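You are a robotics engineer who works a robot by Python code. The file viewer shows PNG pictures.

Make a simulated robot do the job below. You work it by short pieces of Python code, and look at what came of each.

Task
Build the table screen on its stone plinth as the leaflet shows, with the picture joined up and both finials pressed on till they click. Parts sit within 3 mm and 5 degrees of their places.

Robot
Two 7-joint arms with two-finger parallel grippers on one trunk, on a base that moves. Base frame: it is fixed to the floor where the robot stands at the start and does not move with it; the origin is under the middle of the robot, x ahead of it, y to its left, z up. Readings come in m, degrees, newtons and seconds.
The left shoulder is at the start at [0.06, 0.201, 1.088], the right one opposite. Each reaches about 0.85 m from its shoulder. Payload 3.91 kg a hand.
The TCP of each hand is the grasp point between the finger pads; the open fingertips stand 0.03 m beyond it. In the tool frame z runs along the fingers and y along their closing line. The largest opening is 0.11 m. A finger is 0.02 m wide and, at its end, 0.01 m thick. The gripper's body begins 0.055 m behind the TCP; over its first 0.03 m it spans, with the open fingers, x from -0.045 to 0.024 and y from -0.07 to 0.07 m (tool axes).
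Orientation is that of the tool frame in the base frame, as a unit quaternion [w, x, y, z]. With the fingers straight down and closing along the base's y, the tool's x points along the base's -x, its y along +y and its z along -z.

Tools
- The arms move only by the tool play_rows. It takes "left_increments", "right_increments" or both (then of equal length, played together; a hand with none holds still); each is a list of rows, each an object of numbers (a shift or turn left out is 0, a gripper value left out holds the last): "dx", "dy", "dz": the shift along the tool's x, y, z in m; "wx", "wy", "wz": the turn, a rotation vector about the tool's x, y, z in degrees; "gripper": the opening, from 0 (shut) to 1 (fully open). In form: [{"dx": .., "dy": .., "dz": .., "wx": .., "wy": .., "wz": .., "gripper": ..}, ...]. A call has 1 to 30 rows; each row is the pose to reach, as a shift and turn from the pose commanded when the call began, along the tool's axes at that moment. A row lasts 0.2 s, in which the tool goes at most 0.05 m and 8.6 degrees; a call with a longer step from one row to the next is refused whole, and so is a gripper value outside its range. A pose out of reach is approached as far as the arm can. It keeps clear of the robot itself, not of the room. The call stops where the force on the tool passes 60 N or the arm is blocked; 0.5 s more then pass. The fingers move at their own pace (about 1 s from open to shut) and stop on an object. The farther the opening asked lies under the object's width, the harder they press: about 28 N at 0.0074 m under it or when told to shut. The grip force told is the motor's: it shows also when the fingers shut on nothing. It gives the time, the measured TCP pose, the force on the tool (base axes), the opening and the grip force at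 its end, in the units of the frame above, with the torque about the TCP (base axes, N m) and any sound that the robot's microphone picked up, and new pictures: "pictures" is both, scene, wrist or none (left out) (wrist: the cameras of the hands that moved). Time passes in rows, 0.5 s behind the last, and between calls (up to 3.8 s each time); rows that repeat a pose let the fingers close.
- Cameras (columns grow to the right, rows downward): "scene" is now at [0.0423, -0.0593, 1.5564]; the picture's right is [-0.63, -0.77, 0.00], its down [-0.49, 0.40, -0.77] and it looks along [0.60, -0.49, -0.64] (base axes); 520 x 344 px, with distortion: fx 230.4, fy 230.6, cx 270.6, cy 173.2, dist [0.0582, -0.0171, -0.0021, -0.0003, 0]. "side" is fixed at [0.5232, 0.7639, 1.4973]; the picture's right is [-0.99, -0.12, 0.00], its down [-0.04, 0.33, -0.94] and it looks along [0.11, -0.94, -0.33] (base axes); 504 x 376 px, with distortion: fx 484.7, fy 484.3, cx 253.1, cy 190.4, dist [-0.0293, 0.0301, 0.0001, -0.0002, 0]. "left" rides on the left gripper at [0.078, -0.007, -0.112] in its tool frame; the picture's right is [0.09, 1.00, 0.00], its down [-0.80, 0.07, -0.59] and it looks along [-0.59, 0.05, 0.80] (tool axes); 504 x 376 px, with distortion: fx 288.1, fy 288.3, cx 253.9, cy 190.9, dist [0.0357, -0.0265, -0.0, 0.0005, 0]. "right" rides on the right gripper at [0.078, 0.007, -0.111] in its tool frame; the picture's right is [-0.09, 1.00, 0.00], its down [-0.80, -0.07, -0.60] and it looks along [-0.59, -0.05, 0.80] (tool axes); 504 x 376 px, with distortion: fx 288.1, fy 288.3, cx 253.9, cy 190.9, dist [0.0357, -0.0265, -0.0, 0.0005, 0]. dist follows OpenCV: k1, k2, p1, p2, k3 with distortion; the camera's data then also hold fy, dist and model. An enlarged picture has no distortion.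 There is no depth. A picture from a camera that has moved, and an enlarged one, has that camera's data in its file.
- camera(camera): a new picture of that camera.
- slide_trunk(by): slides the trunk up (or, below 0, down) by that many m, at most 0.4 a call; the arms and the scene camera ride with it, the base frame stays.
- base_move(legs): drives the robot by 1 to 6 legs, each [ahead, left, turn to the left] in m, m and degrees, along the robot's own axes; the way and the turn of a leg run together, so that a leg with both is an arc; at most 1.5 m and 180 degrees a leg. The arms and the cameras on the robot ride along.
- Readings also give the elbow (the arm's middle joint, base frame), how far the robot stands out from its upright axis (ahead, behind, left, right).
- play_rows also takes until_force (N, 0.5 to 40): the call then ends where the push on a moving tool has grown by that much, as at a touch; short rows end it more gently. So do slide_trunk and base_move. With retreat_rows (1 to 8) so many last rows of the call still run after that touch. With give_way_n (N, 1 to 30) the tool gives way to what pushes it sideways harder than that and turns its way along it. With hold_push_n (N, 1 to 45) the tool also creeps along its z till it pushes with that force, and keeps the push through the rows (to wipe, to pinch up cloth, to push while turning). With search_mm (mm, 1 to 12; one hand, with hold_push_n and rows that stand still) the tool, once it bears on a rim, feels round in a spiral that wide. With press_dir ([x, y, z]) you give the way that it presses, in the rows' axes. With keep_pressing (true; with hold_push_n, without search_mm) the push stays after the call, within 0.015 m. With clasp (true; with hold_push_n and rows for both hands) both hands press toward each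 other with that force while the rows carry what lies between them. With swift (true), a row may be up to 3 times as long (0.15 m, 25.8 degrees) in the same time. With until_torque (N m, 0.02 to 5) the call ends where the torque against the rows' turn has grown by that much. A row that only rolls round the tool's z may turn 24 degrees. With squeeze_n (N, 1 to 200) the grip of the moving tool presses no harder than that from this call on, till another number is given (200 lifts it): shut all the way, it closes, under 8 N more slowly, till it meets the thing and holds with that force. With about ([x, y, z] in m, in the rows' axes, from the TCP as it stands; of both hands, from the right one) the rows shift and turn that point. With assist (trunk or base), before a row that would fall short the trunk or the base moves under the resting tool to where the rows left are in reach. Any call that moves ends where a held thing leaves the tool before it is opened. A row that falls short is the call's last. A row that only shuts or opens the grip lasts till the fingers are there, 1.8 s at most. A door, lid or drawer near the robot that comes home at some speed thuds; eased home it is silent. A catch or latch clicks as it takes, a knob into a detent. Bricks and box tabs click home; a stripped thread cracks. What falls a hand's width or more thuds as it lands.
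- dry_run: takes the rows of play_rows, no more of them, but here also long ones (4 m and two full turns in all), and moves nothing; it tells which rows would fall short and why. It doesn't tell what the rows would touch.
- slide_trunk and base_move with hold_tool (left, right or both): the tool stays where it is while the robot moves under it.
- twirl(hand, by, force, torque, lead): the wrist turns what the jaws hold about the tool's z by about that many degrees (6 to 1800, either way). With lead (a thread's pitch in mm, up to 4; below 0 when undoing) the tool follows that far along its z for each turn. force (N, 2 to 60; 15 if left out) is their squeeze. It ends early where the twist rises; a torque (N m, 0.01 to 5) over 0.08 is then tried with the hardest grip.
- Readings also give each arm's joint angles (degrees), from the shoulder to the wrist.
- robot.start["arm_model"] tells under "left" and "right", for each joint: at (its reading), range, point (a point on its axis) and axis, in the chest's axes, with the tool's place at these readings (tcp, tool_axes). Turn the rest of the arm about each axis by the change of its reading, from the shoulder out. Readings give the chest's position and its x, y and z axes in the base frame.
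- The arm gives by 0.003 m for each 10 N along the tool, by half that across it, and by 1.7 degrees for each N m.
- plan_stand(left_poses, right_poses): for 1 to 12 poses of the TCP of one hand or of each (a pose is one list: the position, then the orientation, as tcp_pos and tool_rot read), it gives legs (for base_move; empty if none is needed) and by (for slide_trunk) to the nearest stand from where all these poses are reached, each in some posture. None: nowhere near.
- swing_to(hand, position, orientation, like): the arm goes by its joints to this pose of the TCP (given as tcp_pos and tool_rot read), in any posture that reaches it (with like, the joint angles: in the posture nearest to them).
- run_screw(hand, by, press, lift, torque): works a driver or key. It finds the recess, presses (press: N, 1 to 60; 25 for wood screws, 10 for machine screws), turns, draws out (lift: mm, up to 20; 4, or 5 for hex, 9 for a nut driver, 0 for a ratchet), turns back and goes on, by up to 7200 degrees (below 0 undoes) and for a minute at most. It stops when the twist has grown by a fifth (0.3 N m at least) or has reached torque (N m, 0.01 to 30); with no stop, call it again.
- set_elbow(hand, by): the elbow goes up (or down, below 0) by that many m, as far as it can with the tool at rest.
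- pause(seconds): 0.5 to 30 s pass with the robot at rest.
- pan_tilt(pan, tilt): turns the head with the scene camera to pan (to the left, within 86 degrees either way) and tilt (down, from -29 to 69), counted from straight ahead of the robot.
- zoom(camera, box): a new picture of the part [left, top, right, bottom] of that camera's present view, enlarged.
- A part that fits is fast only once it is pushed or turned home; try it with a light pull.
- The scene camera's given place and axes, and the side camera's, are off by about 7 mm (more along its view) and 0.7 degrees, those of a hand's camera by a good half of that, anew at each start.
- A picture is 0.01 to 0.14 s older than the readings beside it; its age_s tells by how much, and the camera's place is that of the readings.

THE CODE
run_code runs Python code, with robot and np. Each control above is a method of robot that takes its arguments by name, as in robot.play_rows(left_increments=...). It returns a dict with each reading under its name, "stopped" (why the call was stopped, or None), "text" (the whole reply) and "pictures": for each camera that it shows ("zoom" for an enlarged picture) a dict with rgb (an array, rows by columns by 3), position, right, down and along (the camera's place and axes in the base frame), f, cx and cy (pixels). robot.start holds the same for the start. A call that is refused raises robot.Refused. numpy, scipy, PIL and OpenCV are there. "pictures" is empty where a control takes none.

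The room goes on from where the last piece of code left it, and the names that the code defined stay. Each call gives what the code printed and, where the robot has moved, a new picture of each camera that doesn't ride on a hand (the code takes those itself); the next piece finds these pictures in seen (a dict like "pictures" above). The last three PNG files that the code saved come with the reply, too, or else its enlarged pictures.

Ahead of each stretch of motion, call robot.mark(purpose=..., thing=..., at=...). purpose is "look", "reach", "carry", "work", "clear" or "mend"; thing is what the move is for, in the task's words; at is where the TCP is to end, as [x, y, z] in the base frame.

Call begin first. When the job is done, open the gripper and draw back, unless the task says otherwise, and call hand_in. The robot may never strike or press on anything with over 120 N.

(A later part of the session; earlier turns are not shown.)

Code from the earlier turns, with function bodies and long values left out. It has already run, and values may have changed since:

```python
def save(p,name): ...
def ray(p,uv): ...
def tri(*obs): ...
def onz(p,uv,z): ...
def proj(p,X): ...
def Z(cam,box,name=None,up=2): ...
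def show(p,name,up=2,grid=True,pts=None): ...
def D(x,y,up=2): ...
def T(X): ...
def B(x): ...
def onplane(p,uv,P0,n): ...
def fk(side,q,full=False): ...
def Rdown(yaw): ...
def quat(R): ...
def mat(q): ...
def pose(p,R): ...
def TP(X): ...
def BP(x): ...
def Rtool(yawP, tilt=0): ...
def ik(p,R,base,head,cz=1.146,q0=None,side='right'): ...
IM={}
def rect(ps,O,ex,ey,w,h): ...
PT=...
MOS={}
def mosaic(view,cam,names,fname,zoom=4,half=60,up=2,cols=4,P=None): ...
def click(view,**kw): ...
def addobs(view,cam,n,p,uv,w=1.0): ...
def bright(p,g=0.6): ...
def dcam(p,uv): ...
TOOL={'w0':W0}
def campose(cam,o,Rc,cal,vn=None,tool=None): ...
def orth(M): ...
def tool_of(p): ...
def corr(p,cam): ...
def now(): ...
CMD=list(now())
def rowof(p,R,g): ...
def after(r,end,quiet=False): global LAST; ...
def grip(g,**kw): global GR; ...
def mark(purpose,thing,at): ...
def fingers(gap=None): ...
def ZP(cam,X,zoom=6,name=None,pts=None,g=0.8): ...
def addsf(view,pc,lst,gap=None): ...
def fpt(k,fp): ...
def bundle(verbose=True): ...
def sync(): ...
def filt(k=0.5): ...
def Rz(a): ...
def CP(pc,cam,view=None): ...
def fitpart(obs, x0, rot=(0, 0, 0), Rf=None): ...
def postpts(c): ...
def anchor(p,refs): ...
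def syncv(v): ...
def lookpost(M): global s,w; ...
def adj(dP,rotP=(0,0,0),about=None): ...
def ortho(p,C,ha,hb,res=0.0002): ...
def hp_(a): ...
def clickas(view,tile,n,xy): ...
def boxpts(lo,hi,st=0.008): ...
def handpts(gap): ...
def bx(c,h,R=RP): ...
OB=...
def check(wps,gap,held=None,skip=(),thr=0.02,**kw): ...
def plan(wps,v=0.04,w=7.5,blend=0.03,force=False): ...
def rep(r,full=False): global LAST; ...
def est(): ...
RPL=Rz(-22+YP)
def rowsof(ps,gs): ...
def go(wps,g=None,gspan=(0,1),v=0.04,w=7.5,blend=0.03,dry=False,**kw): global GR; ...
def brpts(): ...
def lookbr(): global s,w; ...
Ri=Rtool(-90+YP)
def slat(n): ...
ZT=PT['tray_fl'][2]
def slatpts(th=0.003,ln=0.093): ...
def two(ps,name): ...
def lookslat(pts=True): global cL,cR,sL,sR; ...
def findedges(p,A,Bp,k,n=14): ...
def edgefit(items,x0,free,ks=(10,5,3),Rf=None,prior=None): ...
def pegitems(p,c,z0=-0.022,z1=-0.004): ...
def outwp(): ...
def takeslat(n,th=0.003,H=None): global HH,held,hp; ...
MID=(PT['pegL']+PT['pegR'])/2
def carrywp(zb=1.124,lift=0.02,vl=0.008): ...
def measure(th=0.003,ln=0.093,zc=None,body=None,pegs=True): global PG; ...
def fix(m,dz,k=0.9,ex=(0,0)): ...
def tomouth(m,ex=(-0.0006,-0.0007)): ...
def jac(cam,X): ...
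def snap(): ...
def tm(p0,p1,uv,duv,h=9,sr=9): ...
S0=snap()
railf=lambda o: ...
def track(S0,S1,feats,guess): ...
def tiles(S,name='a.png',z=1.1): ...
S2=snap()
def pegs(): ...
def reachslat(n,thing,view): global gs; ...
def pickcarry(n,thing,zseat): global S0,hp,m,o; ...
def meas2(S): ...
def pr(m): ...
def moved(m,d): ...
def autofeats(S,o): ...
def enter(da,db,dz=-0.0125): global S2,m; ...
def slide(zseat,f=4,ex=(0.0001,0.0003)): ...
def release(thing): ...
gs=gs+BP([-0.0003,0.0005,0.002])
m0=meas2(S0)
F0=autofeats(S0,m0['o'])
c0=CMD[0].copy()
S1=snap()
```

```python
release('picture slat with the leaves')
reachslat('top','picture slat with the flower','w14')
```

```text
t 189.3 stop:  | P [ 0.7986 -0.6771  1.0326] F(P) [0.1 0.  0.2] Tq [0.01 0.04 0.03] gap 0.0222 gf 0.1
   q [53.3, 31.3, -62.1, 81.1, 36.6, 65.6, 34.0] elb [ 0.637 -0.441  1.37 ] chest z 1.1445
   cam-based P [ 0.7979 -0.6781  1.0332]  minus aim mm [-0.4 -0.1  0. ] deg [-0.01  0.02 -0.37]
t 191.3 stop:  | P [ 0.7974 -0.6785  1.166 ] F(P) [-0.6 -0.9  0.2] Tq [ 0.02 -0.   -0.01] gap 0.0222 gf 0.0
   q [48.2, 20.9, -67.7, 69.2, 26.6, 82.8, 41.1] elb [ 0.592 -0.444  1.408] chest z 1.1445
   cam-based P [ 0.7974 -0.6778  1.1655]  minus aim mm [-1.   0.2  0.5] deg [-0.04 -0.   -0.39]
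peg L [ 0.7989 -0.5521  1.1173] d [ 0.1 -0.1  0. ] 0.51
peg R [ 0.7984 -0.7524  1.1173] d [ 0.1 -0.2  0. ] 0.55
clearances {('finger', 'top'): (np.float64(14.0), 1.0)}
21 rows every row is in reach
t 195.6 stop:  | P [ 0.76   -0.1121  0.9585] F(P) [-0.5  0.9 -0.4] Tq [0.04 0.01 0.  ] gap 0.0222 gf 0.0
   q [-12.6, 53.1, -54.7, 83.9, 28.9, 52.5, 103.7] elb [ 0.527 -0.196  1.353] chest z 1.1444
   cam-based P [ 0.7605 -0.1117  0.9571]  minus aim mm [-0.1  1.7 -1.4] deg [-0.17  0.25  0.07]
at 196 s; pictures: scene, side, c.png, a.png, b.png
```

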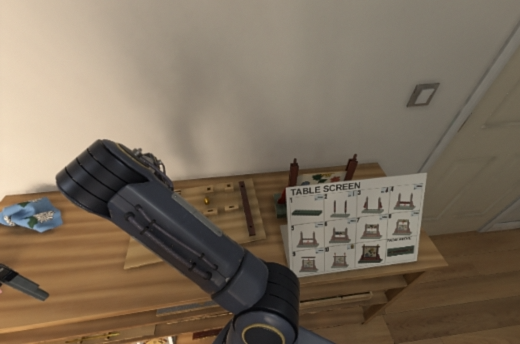

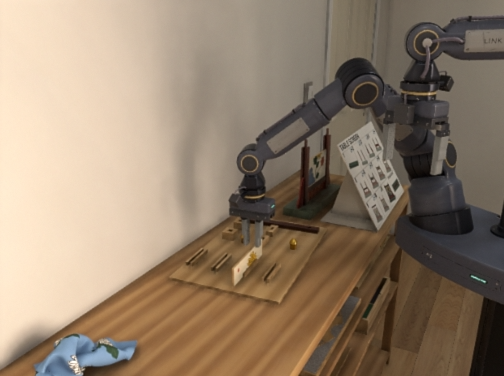

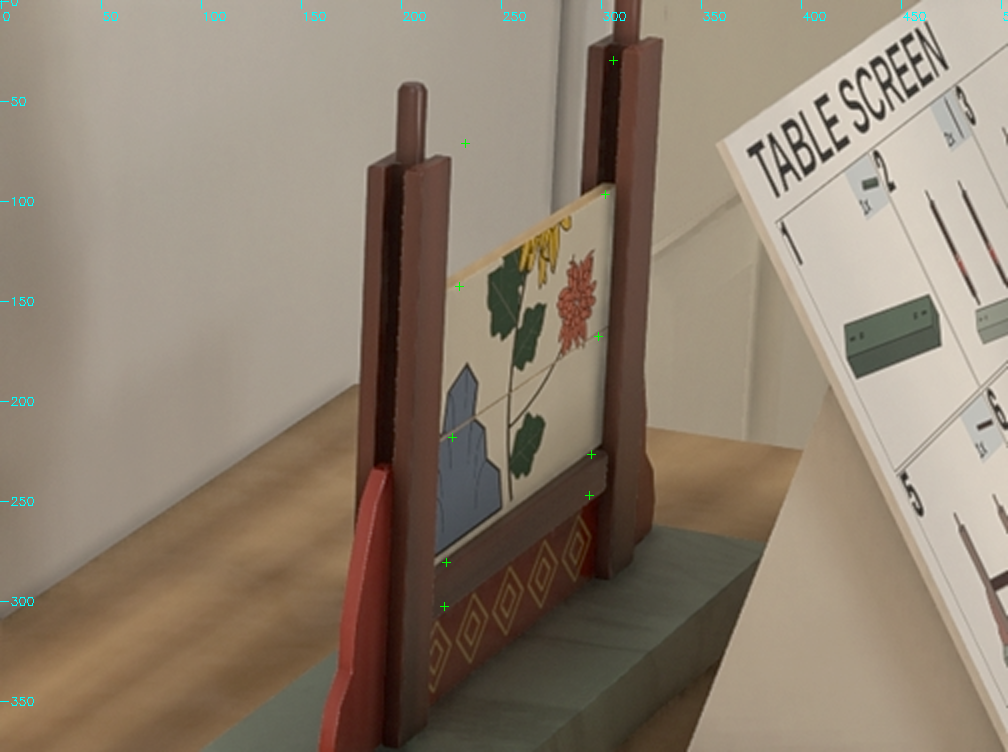

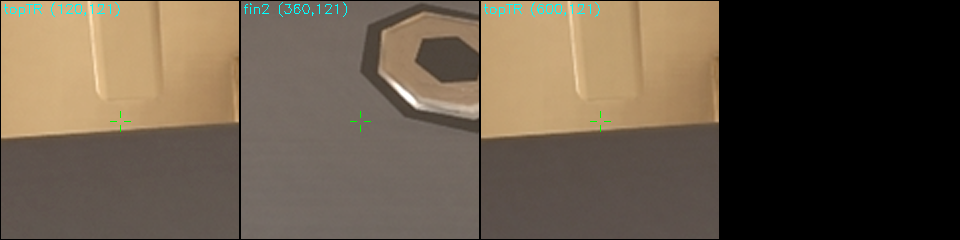

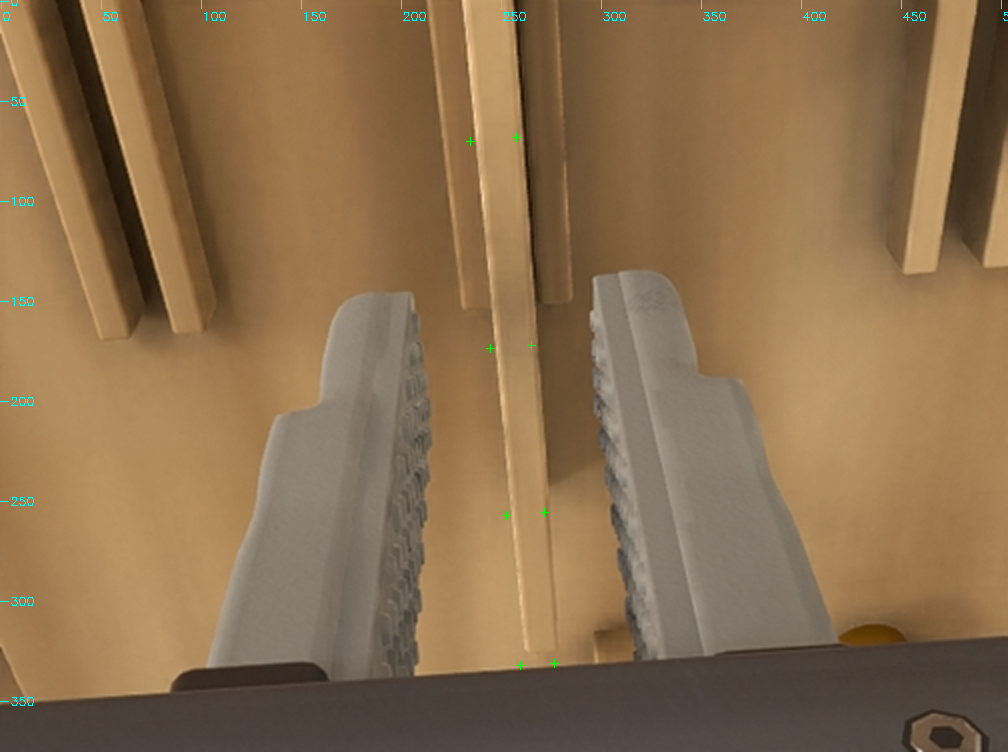

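```python
gs=gs+BP([0.0005,0.0005,0.0])
pickcarry('top','picture slat with the flower',1.0385)
m0=meas2(S0)
```

```text
t 196.9 stop:  | P [ 0.7604 -0.1154  0.9133] F(P) [-0.5  0.1 -1.7] Tq [-0.01  0.02 -0.03] gap 0.0194 gf 0.1
   q [-8.9, 57.0, -51.4, 84.4, 31.4, 47.4, 101.7] elb [ 0.542 -0.186  1.332] chest z 1.1444
   cam-based P [ 0.759  -0.117   0.9149]  minus aim mm [-2.1 -4.   0.9] deg [-0.19  0.35 -0.17]
t 197.7 stop:  | P [ 0.7606 -0.1151  0.9137] F(P) [0.3 0.3 0.3] Tq [ 0.08 -0.06  0.02] gap 0.0052 gf 28.0
   q [-9.0, 56.8, -51.3, 84.7, 31.5, 46.8, 101.5] elb [ 0.542 -0.187  1.334] chest z 1.1444
   cam-based P [ 0.7587 -0.1148  0.9142]  minus aim mm [-2.4 -1.8  0.2] deg [ 0.15 -0.01 -0.06]
in hand [0.0287 0.0013 0.0459] height 0.050202156122304775
clearances {('finger', 'tray'): (np.float64(19.3), 0.01), ('finger', 'toph'): (np.float64(4.8), 0.01), ('held', 'tray'): (np.float64(3.3), 0.01), ('held', 'toph'): (np.float64(-5.6), 0.02), ('held', 'pegL'): (np.float64(6.8), 1.0), ('held', 'pegR'): (np.float64(6.7), 1.0)}
25 rows every row is in reach
t 203.0 stop:  | P [ 0.8026 -0.681   1.172 ] F(P) [-0.4  0.5 -0.7] Tq [ 0.03 -0.01  0.06] gap 0.0052 gf 28.0
   q [49.5, 22.0, -68.0, 67.0, 27.8, 84.6, 40.6] elb [ 0.599 -0.445  1.408] chest z 1.1458
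   cam-based P [ 0.8015 -0.6824  1.172 ]  minus aim mm [ 3.1 -1.6  2.1] deg [-0.06  0.05  0.06]
peg L [ 0.7986 -0.5518  1.1173] d [-0.1  0.2  0. ] n [14, 14, 14, 14] 0.65
peg R [ 0.7982 -0.7522  1.1173] d [-0.1  0.   0. ] n [14, 14, 14, 14] 0.6
part [ 0.8022 -0.6538  1.1261] [-0.35  0.05  0.35] hand rot [-0.06  0.05  0.06] vs hand [ 0.2 -0.5  0.1] n [14, 14, 14, 14, 14, 14, 14, 14, 14, 14, 14, 14] 0.49
{'aL': 3.43, 'aR': 4.16, 'b': -1.73, 'zL': 1125.57, 'zR': 1126.7, 'span': 200.41}
part [ 0.8019 -0.6529  1.1267] [-0.37  0.05  0.14] hand rot [-0.06  0.05  0.06] n [14, 14, 14, 14, 14, 14, 14, 14, 14, 14] 0.24
{'aL': 3.3, 'aR': 3.34, 'b': -0.71, 'zL': 1126.07, 'zR': 1127.26}
at 203 s; pictures: scene, side, a.png
```

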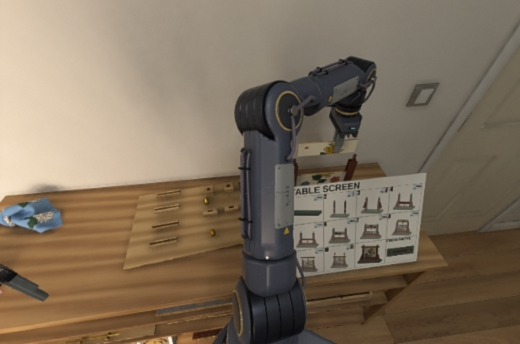

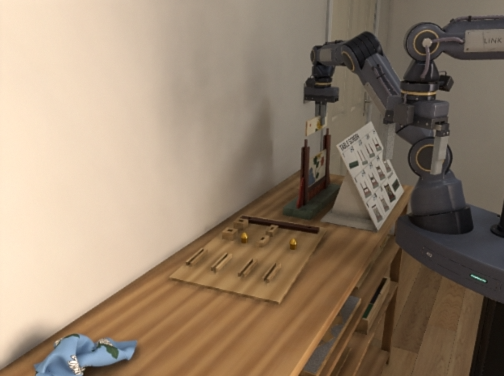

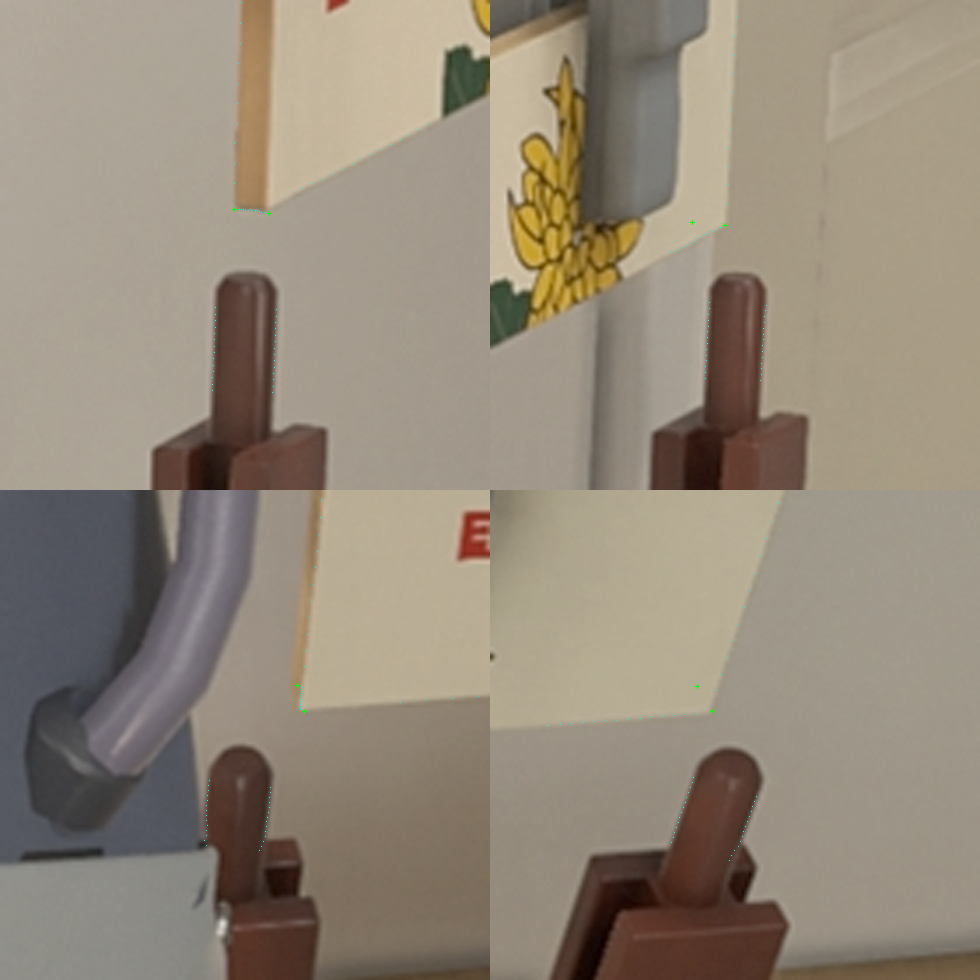

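```python
F0=autofeats(S0,m0['o']);c0=CMD[0].copy()
r=tomouth(m0,(-0.0003,0.0003));m0['aL']=m0['aR']=(m0['aL']+m0['aR'])/2
S1=snap();m=moved(m0,track(S0,S1,F0,CMD[0]-c0));tiles(S1)
```

```text
t 204.5 stop:  | P [ 0.7992 -0.681   1.1377] F(P) [ 0.2 -0.5  0.1] Tq [-0.01 -0.   -0.02] gap 0.0052 gf 27.8
   q [49.2, 23.0, -67.0, 72.2, 28.5, 79.0, 39.3] elb [ 0.605 -0.442  1.404] chest z 1.1458
   cam-based P [ 0.7986 -0.6798  1.1386]  minus aim mm [3.8 0.  1.4] deg [-0.1   0.15  0.16]
  post side [0. 0.] 1.0
  post scene [0.2 0.2] 0.99
   sideL [ 3.5 60.6] 0.95
   sideL [ 3.2 58.5] 0.96
   sideL [ 3.2 58.5] 0.96
   sceneL [-7.5 54.6] 0.95
   sceneL [-10.4  53.8] 0.9
   sceneL [-7.  54.4] 0.96
   sceneR [-11.5  54.9] 0.94
   sceneR [-11.7  54.8] 0.96
   sceneR [-13.3  52.6] 0.93
shift mm [ -4.08   0.78 -33.94] res px [ 0.1 -0.   0.1  0.2  0.1  0.2 -0.   0.  -0.1 -0.2  0.  -0.1 -0.1 -0.1
  0.1 -0. ]
{'aL': -0.76, 'aR': -0.76, 'b': 0.08, 'zL': 1092.13, 'zR': 1093.32}
at 205 s; pictures: scene, side, a.png
```

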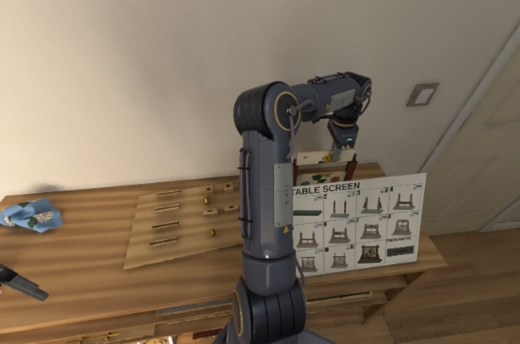

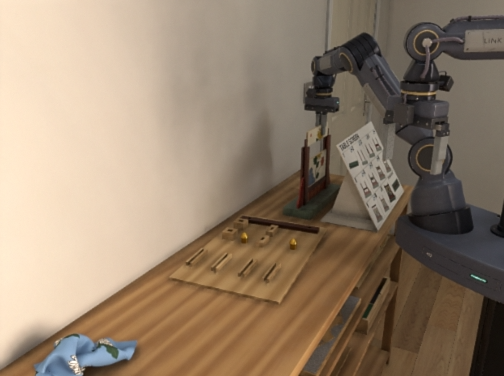

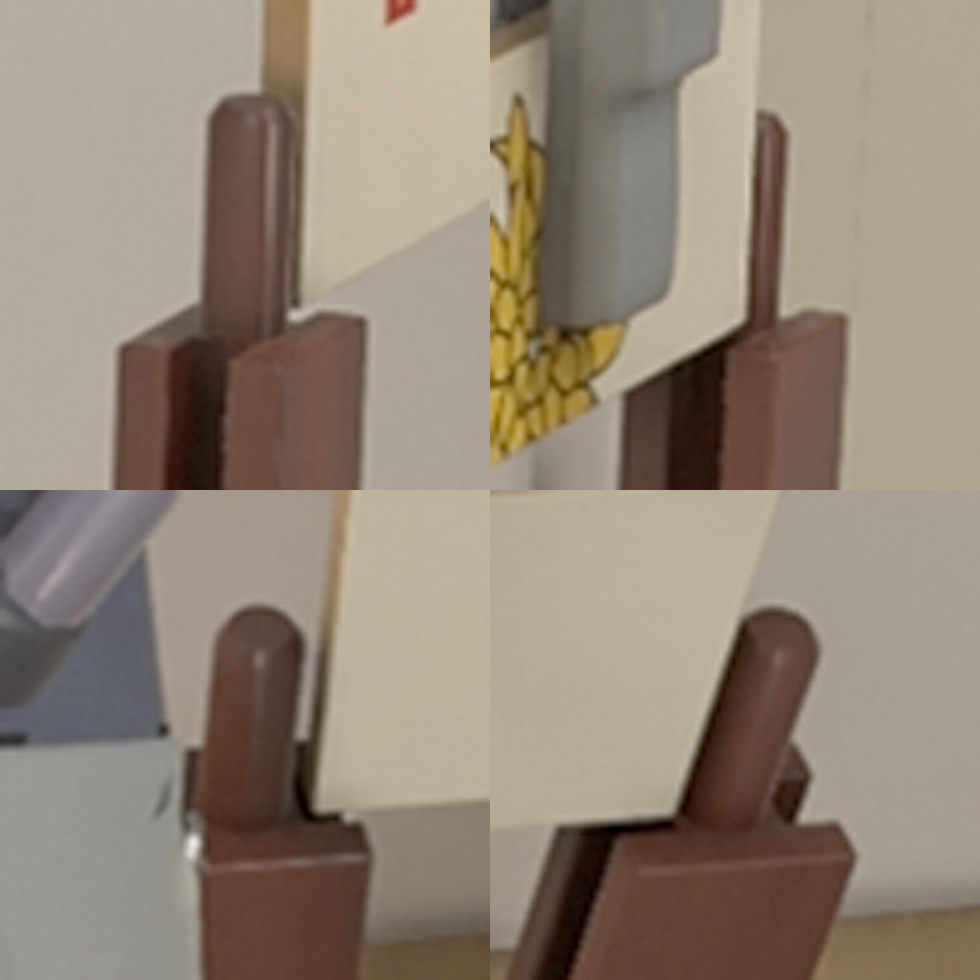

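```python
def enter(da,db,dz=-0.0125,d1=-0.001):
    global S2,m
    r=go([adj([da,db,d1])+(0.001,),adj([da,db,dz])],v=0.003,until_force=3,blend=0.0002)
    S2=snap();m=moved(m0,track(S0,S2,F0,CMD[0]-c0));tiles(S2)
enter(0.0005,-0.0001,-0.011,-0.0003)
```

```text
t 206.2 stop:  | P [ 0.798  -0.6789  1.1267] F(P) [-0.4  0.3 -1.1] Tq [-0.03 -0.01 -0.03] gap 0.0052 gf 28.0
   q [49.2, 23.5, -66.6, 73.9, 28.9, 77.1, 38.8] elb [ 0.604 -0.441  1.401] chest z 1.1458
   cam-based P [ 0.797  -0.6809  1.1269]  minus aim mm [ 1.7 -1.   0.8] deg [-0.1   0.09  0.06]
  post side [2.1 0.2] 0.99
  post scene [1.  1.5] 0.99
   sideL [ 4.1 80.5] 0.98
   sideL [ 3.8 77.8] 0.96
   sideL [ 3.7 77.9] 0.97
   sceneL [-10.5  71.6] 0.95
   sceneL [-14.5  70.5] 0.84
   sceneL [-10.   71.2] 0.96
   sceneR [-15.8  72.1] 0.95
   sceneR [-16.3  71.8] 0.94
   sceneR [-18.1  69. ] 0.97
shift mm [ -5.19   1.38 -45.11] res px [ 0.1 -0.  -0.   0.1  0.   0.1 -0.   0.1 -0.  -0.1  0.  -0.1 -0.  -0.
 -0.   0. ]
{'aL': -1.87, 'aR': -1.87, 'b': 0.68, 'zL': 1080.96, 'zR': 1082.15}
at 206 s; pictures: scene, side, a.png
```

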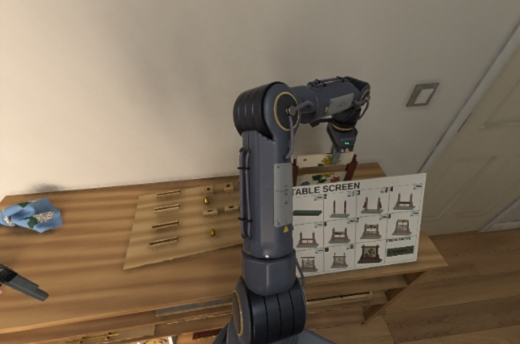

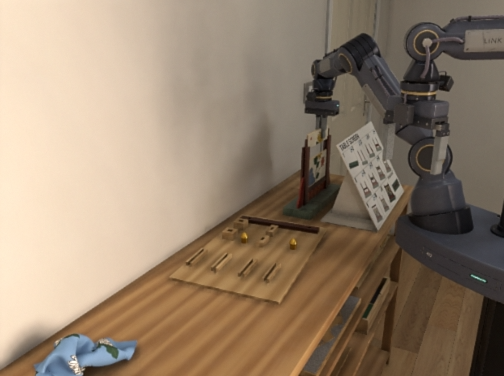

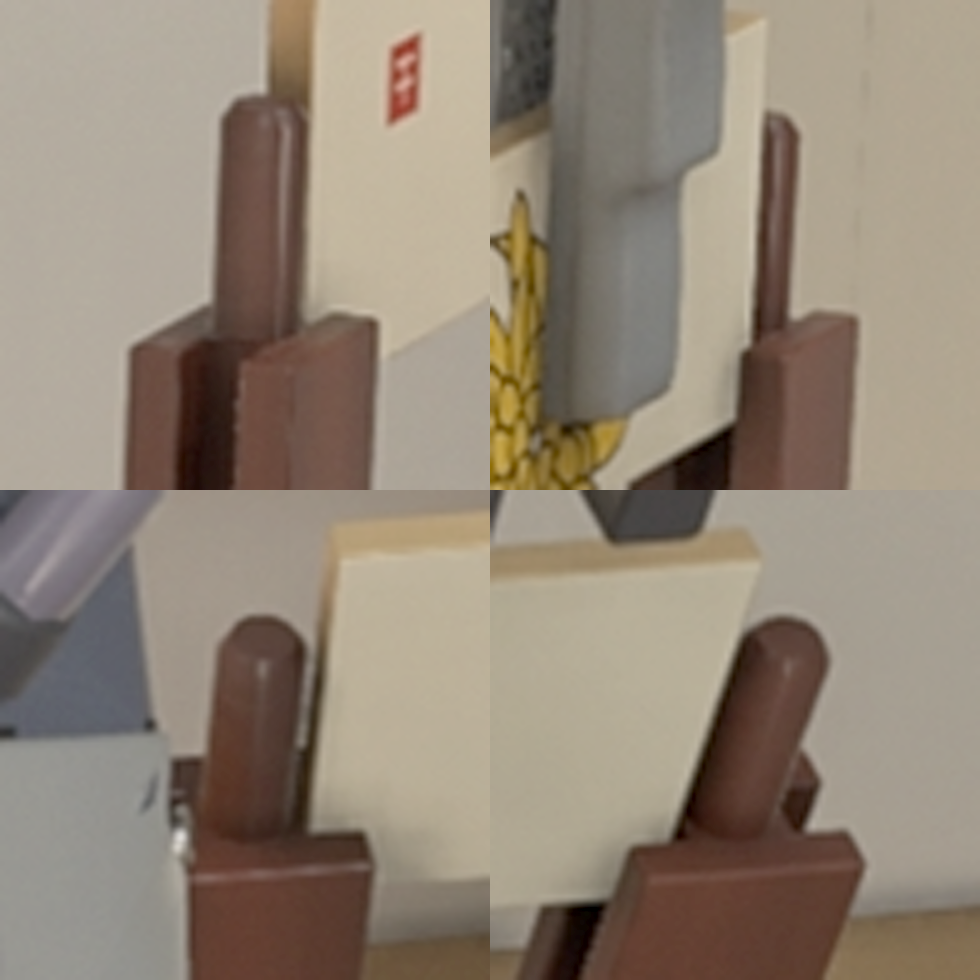

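```python
slide(1.0385,ex=(-0.0007,0.0))
```

```text
t 209.1 stop: stopped in row 9 (right hand): the force on the tool changed by as muc | P [ 0.7988 -0.6798  1.0848] F(P) [-0.5 -0.   1.1] Tq [ 0.11  0.   -0.01] gap 0.0052 gf 27.7
   q [51.0, 27.2, -65.4, 77.1, 32.8, 72.5, 36.3] elb [ 0.622 -0.443  1.386] chest z 1.1445
   cam-based P [ 0.7972 -0.6796  1.0848]  minus aim mm [0.8 1.  6.8] deg [0.15 0.23 0.02]
went [  0.4   0.5 -42. ] expected -43.1
at 209 s; pictures: scene, side, a.png, b.png
```

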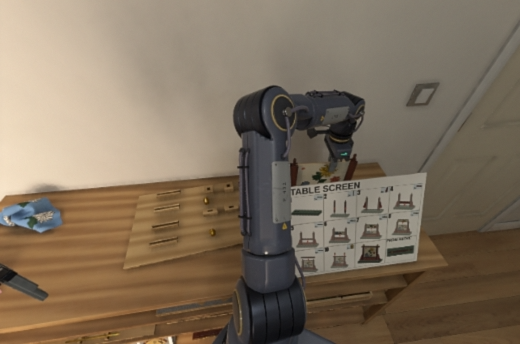

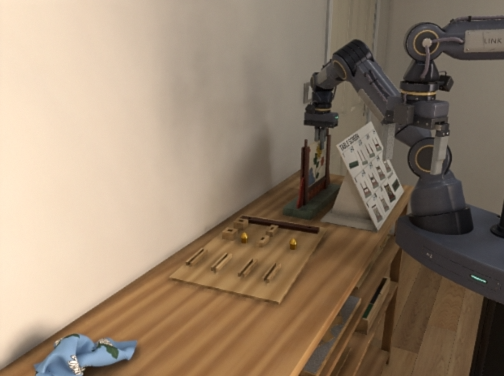

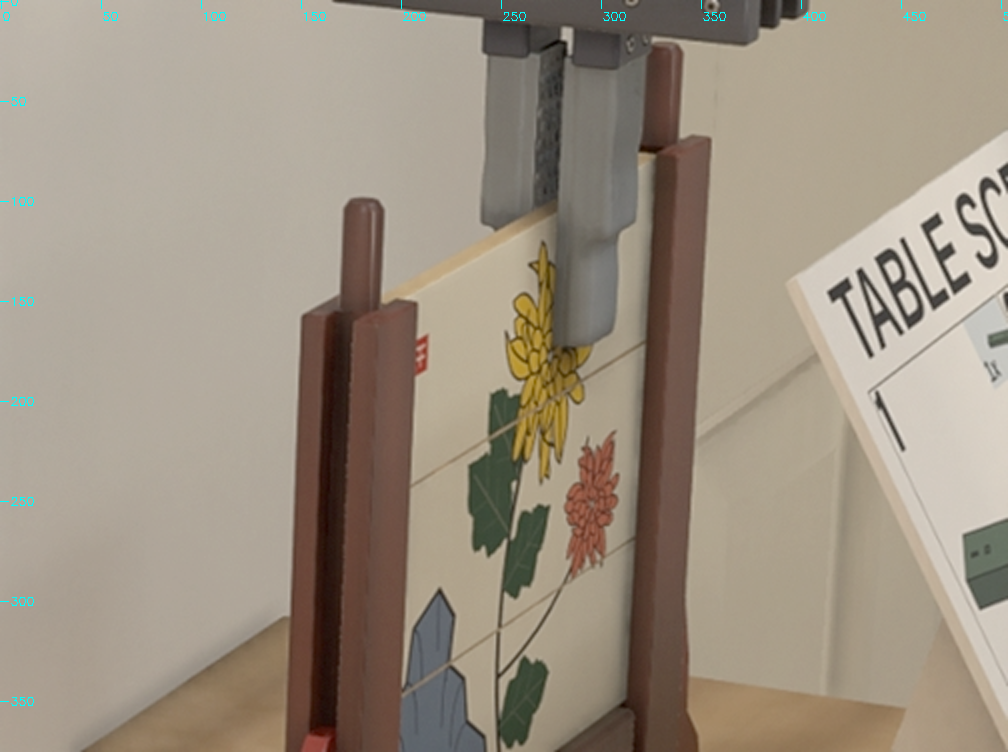

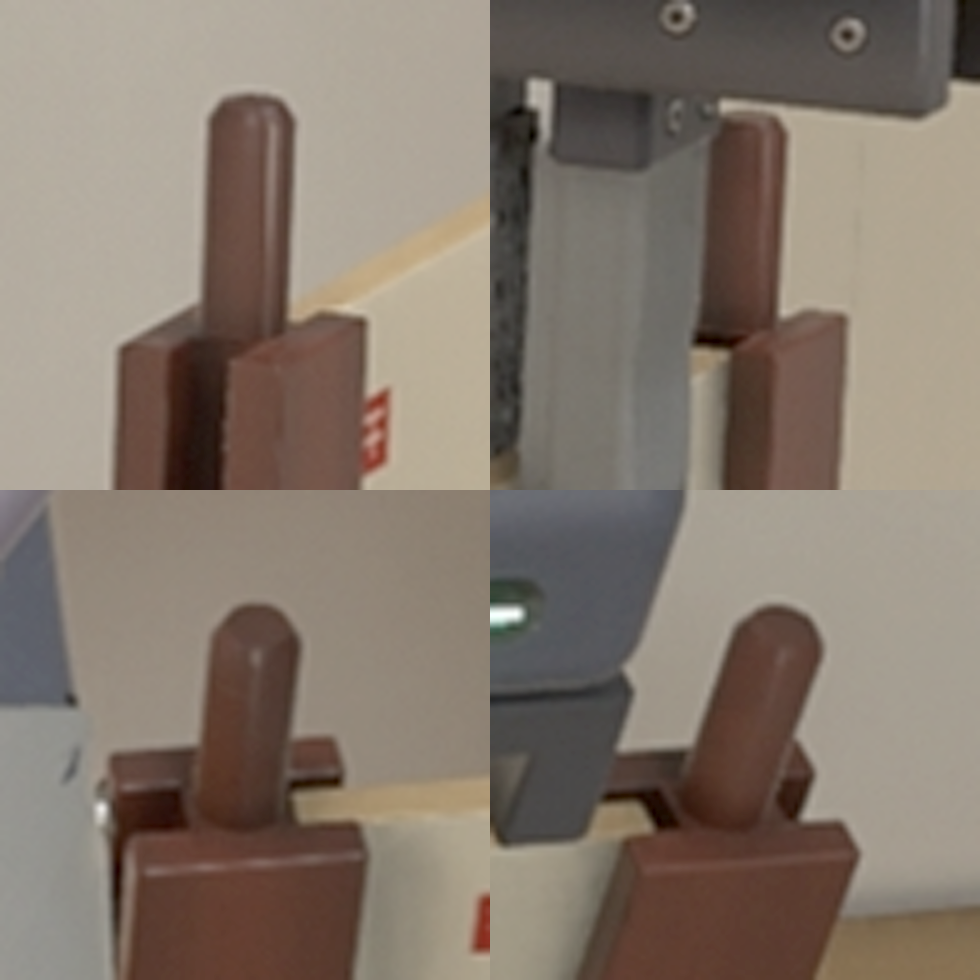

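```python
release('picture slat with the flower')
OB['panel']=bx(MID+[0,0,.1005],[.004,.09,.1005])
filt(0.5)
d=TP(PT['holeB']-PT['holeF']);yt=np.degrees(np.arctan2(d[1],d[0]));print(yt,np.linalg.norm(d),PT['holeB'][2]-ZT)
Ryt=Rz(yt-22);Rtr=Rtool(yt);ct=(PT['holeB']+PT['holeF'])/2
gt=ct+Ryt@[0.028,0,0];gt[2]=ZT+0.0325
wp=[(BP([0.805,-0.53,1.172]),Rtool(-50)),(gt+BP([-0.005,-0.01,0.19]),Rtool(-15)),(gt+[0,0,0.045],Rtr,0.03)]
check(wp,0.04);go(wp+[(gt,Rtr)],dry=True)
mark('reach','top rail',gt)
r=go(wp,g=0.36)
TOOL['w15']=now()
IM['w15']=ZP('right',gt+[0,0,-0.02],1.6,'b.png',g=0.7,pts=[ct+Ryt@[x,yy,0] for yy in(-.011,.011) for x in(-.03,0,.03,.06,.1,.13)]+[PT['holeB']])
```

```text
t 209.8 stop:  | P [ 0.7987 -0.6811  1.0839] F(P) [0.2 0.1 0.4] Tq [-0.04  0.    0.02] gap 0.0223 gf 0.0
   q [51.0, 27.2, -65.4, 77.2, 32.7, 72.5, 36.3] elb [ 0.621 -0.441  1.385] chest z 1.1446
   cam-based P [ 0.7964 -0.6814  1.0853]  minus aim mm [-0.8 -1.8  0.5] deg [0.07 0.37 0.06]
t 211.4 stop:  | P [ 0.7976 -0.6825  1.1654] F(P) [-0.7  0.4  0.7] Tq [-0.02  0.    0.01] gap 0.0223 gf 0.1
   q [49.5, 21.8, -67.9, 68.3, 27.7, 83.7, 40.1] elb [ 0.597 -0.442  1.407] chest z 1.1446
   cam-based P [ 0.7981 -0.6818  1.1651]  minus aim mm [ 0.9 -2.2  0.1] deg [0.04 0.17 0.06]
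peg L [ 0.7988 -0.5521  1.1173] d [ 0.1 -0.1  0. ] 0.5
peg R [ 0.7984 -0.7524  1.1173] d [ 0.1 -0.2  0. ] 0.52
6.915969700185359 0.20014767000507727 0.013616383577916613
clearances {('finger', 'pegL'): (np.float64(15.3), 0.39)}
19 rows every row is in reach
t 215.4 stop:  | P [ 0.841  -0.3772  0.9448] F(P) [-0.1 -1.3 -0.4] Tq [-0.    0.03  0.01] gap 0.0386 gf 0.0
   q [26.8, 34.5, -38.8, 91.4, 14.5, 43.7, -12.5] elb [ 0.621 -0.357  1.378] chest z 1.1442
   cam-based P [ 0.8401 -0.3784  0.9444]  minus aim mm [ 2.6 -2.9 -0.9] deg [-0.12  0.11  0.09]
at 215 s; pictures: scene, side, c.png, b.png
```

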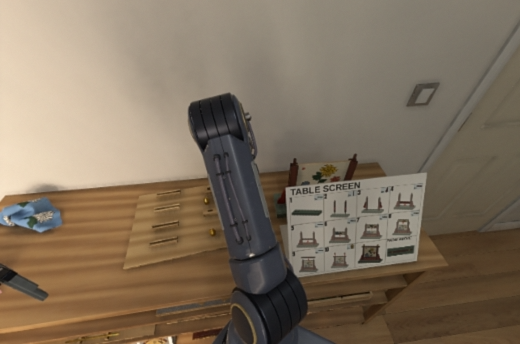

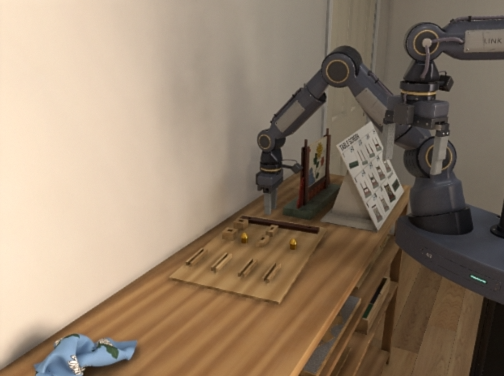

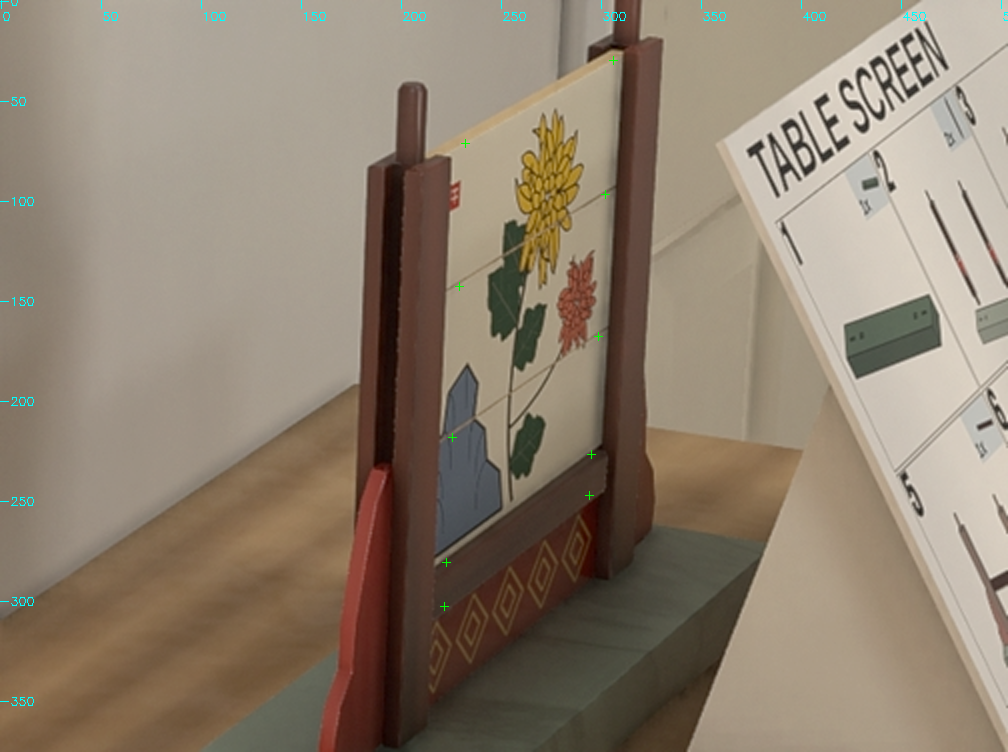

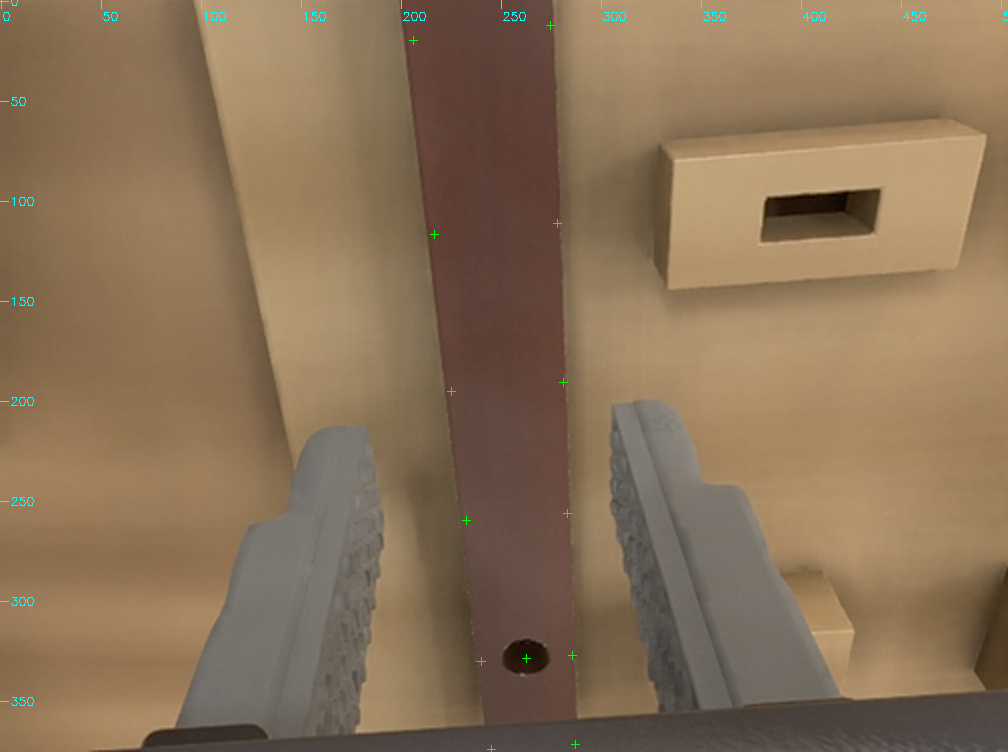

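```python
CMD[0]=CMD[0]+0.7*(est()[0]-CMD[0])
r=go([(gt+[0,0,0.0005],Rtr)],g=0.32,v=0.015)
r=grip(0.0)
tp,Rt=est();HH=0.0137;o=ct.copy();o[2]=ZT
hp=Rt.T@(o-tp);print(hp);hp[1]=0
held=(boxpts([-.131,-.012,0],[.131,.012,HH])@Ryt.T+o-tp)@Rt;OB.pop('toprail',None)
filt(0.5)
e=MID-Ri@hp;e[2]=1.125+hp[2];fin=e.copy();fin[2]=1.0903+hp[2]
wp=[(CMD[0]+[0,0,0.035],CMD[1],0.015,0.01),(BP([0.83,-0.365,1.08]),Rtool(-45),0.035,0.04),(BP([0.805,-0.43,e[2]+0.022]),Rtool(-78),0.035,0.04),(e+[0,0,0.022],Ri,0.04,0.015),(e,Ri,0.01)]
check(wp,0.024,held);go(wp,dry=True)
if 0.021<r['right_finger_gap']<0.025:
    mark('carry','top rail',fin)
```

```text
t 216.8 stop:  | P [ 0.8372 -0.3738  0.9005] F(P) [-0.2 -1.1  0.3] Tq [ 0.02 -0.   -0.01] gap 0.0356 gf 0.1
   q [30.1, 39.5, -35.6, 91.8, 17.2, 38.2, -14.1] elb [ 0.645 -0.349  1.351] chest z 1.1442
   cam-based P [ 0.8354 -0.374   0.9009]  minus aim mm [-2.2  1.5  0. ] deg [-0.18  0.23  0.12]
t 217.8 stop:  | P [ 0.8373 -0.3743  0.9004] F(P) [ 0.1  0.1 -0.3] Tq [0.   0.   0.04] gap 0.0229 gf 27.9
   q [30.2, 39.5, -35.6, 91.7, 17.2, 38.4, -14.1] elb [ 0.645 -0.349  1.351] chest z 1.1442
   cam-based P [ 0.8356 -0.3745  0.9008]  minus aim mm [-1.9  1.  -0.1] deg [-0.21  0.31  0.12]
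[ 0.0267 -0.0011  0.0329]
clearances {('finger', 'tray'): (np.float64(6.0), 0.01), ('finger', 'br2h'): (np.float64(5.8), 0.01), ('held', 'tray'): (np.float64(2.8), 0.01), ('held', 'br2h'): (np.float64(17.0), 0.01), ('held', 'pegL'): (np.float64(6.5), 1.0), ('held', 'pegR'): (np.float64(7.7), 1.0)}
25 rows every row is in reach
at 218 s; pictures: scene, side
```

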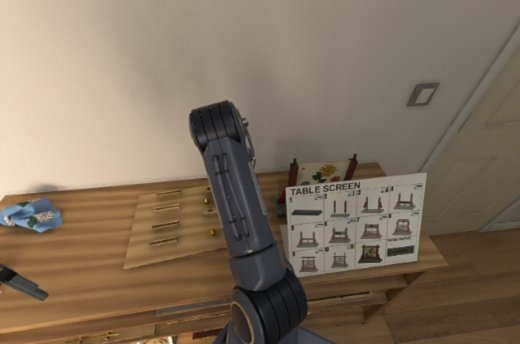

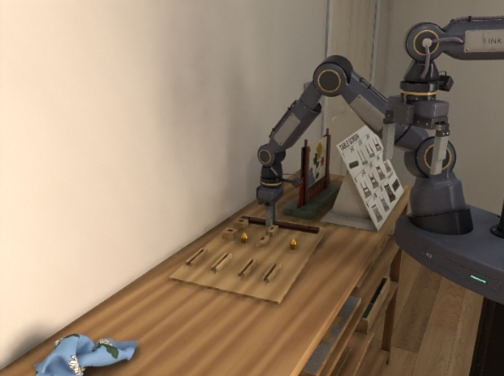

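```python
wp[1]=(BP([0.83,-0.355,1.08]),Rtool(-45),0.035,0.04);wp[2]=(BP([0.808,-0.40,e[2]+0.025]),Rtool(-76),0.035,0.04)
check(wp[:4],0.024,held,thr=0.035)
r=go(wp)
def trpts():
    tp,Rt=est();Rl=Rt@Ri.T@RPL;o=tp+Rt@hp
    return {'hL':o+Rl@[0,.1,HH],'hR':o+Rl@[0,-.1,HH],'pegL':PT['pegL'],'pegR':PT['pegR']}
Q=trpts()
mosaic('sT','side',list(Q),'a.png',zoom=6,half=30,up=4,P=Q);mosaic('cT','scene',list(Q),'b.png',zoom=6,half=30,up=4,P=Q)
S0=snap();tiles(S0,'c.png',1.125)
```

```text
clearances {('finger', 'tray'): (np.float64(6.0), 0.01), ('finger', 'br2h'): (np.float64(5.8), 0.01), ('held', 'tray'): (np.float64(2.8), 0.01), ('held', 'br2h'): (np.float64(17.0), 0.01), ('held', 'peg2h'): (np.float64(23.9), 0.01), ('held', 'pegL'): (np.float64(28.5), 1.0), ('finger', 'pegL'): (np.float64(33.6), 0.77), ('held', 'pegR'): (np.float64(29.7), 1.0)}
t 223.3 stop:  | P [ 0.7952 -0.6785  1.1578] F(P) [ 0.4  0.5 -0.5] Tq [-0.01  0.03 -0.01] gap 0.0229 gf 27.6
   q [47.4, 21.5, -69.2, 70.9, 28.0, 81.6, 39.8] elb [ 0.596 -0.443  1.411] chest z 1.145
   cam-based P [ 0.7946 -0.6782  1.1577]  minus aim mm [-3.8  0.6 -0.2] deg [ 0.18 -0.34 -0.09]
at 223 s; pictures: scene, side, a.png, b.png, c.png
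```

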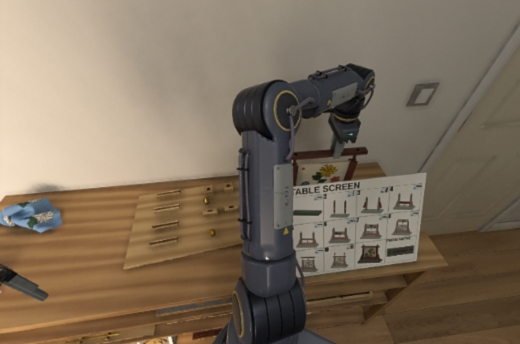

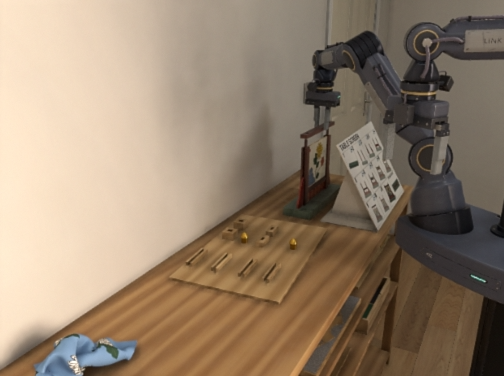

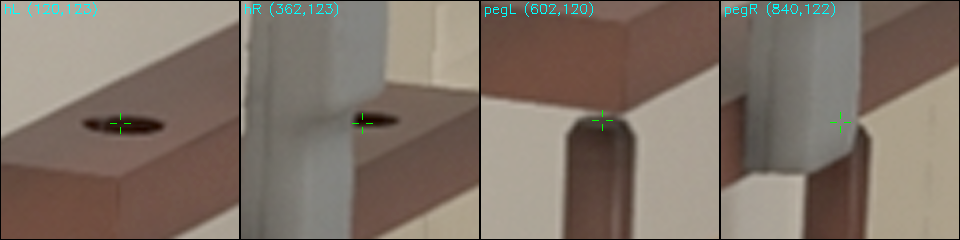

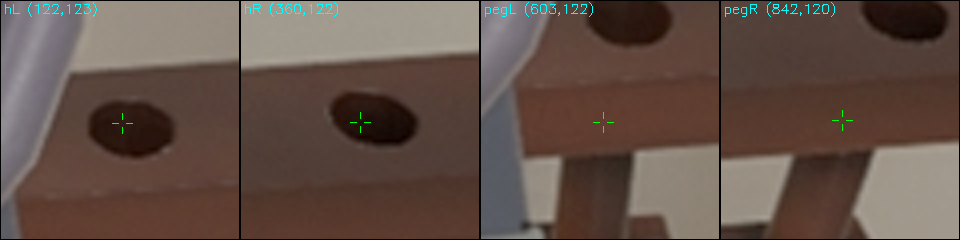

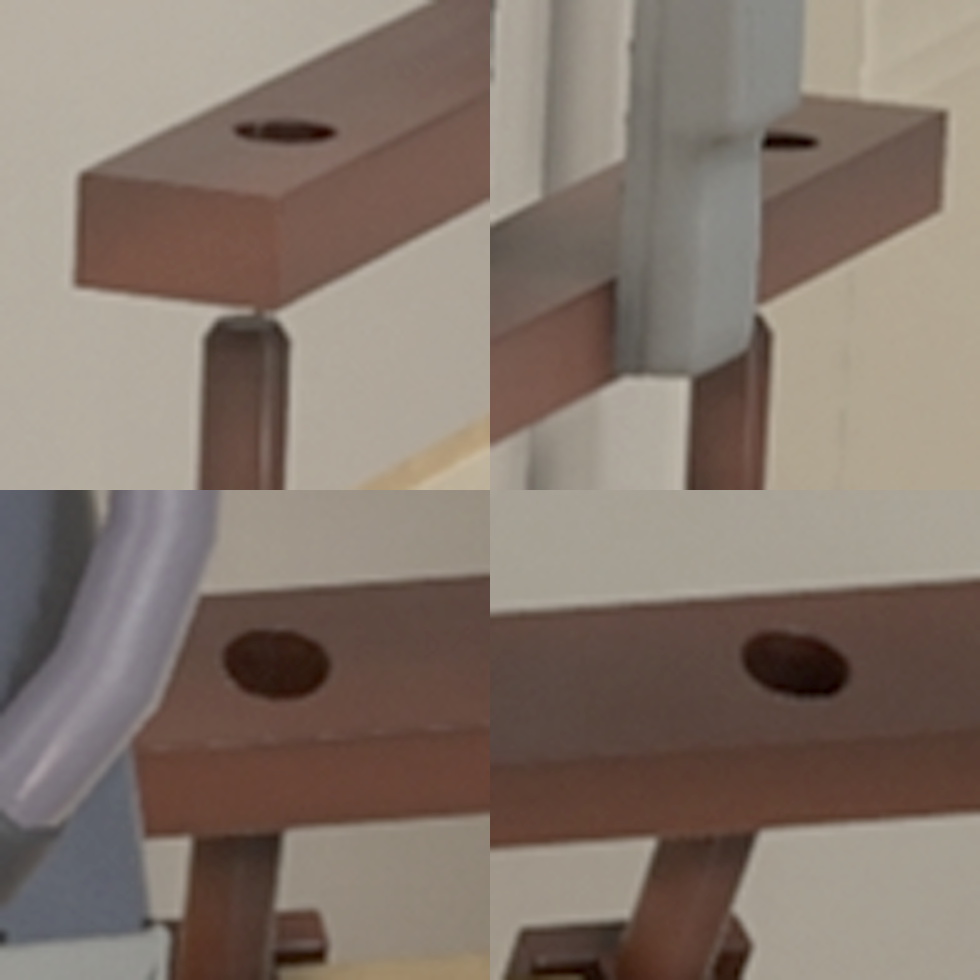

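```python
def mray(view,n,xy):
    m_=MOS[view];p,x0,y0,ox,oy,up=m_['info'][n];return (corr(p,m_['cam']),((xy[0]-ox+.5)/up-.5+x0,(xy[1]-oy+.5)/up-.5+y0))
hL,e1=tri(mray('sT','hL',(123,126)),mray('cT','hL',(131,129)));hR,e2=tri(mray('sT','hR',(362,120)),mray('cT','hR',(374,119)))
print(TP(hL),TP(hR),e1,e2);dL=TP(hL-PT['pegL']);dR=TP(hR-PT['pegR']);print(dL*1000,dR*1000)
m0=dict(aL=dL[0],aR=dR[0],b=(dL[1]+dR[1])/2,zL=hL[2]-HH,zR=hR[2]-HH,o=(hL+hR)/2-[0,0,HH]);pr(m0)
F0=[('sideL',hL),('sideL',hL+BP([.012,.03,0])),('sceneL',hL+BP([0,-.002,0])),('sceneR',hR),('sideR',hR+BP([-.012,-.03,0]))];c0=CMD[0].copy()
r=go([fix(m0,1.1198-min(m0['zL'],m0['zR']),0.88)],v=0.003);m0['aL']=m0['aR']=(m0['aL']+m0['aR'])/2
S1=snap();m=moved(m0,track(S0,S1,F0,CMD[0]-c0));tiles(S1,z=1.115)
```

```text
[ 0.7956 -0.5528  1.1382] [ 0.7952 -0.7537  1.1383] [0.00021134718212271114, 0.0002113471821225091] [0.00014300567877875082, 0.00014300567877872762]
[-3.1064 -0.7796 20.8841] [-3.1426 -1.484  21.0204]
{'aL': -3.11, 'aR': -3.14, 'b': -1.13, 'zL': 1124.46, 'zR': 1124.58}
t 224.6 stop:  | P [ 0.8007 -0.6759  1.1536] F(P) [-0.2 -0.9 -0.8] Tq [ 0.01 -0.03  0.01] gap 0.0229 gf 27.8
   q [47.8, 22.3, -68.7, 70.6, 28.6, 81.3, 40.1] elb [ 0.601 -0.445  1.407] chest z 1.145
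   cam-based P [ 0.8007 -0.6772  1.1526]  minus aim mm [-0.5  0.6 -0.6] deg [ 0.11 -0.25 -0.12]
  post side [0. 0.] 1.0
  post scene [0.2 0.1] 1.0
   sideL [-9.6  7.3] 0.98
   sideL [-9.6  7.4] 0.99
   sceneL [-5.4  0.5] 0.97
   sceneR [-8.5  0.4] 0.98
   sideR [-8.9  6.3] 0.99
shift mm [ 4.91  1.56 -4.29] res px [-0.  -0.1 -0.1 -0.1 -0.1 -0.1  0.1  0.2  0.   0.3]
{'aL': 1.78, 'aR': 1.78, 'b': 0.42, 'zL': 1120.18, 'zR': 1120.29}
at 225 s; pictures: scene, side, a.png
```

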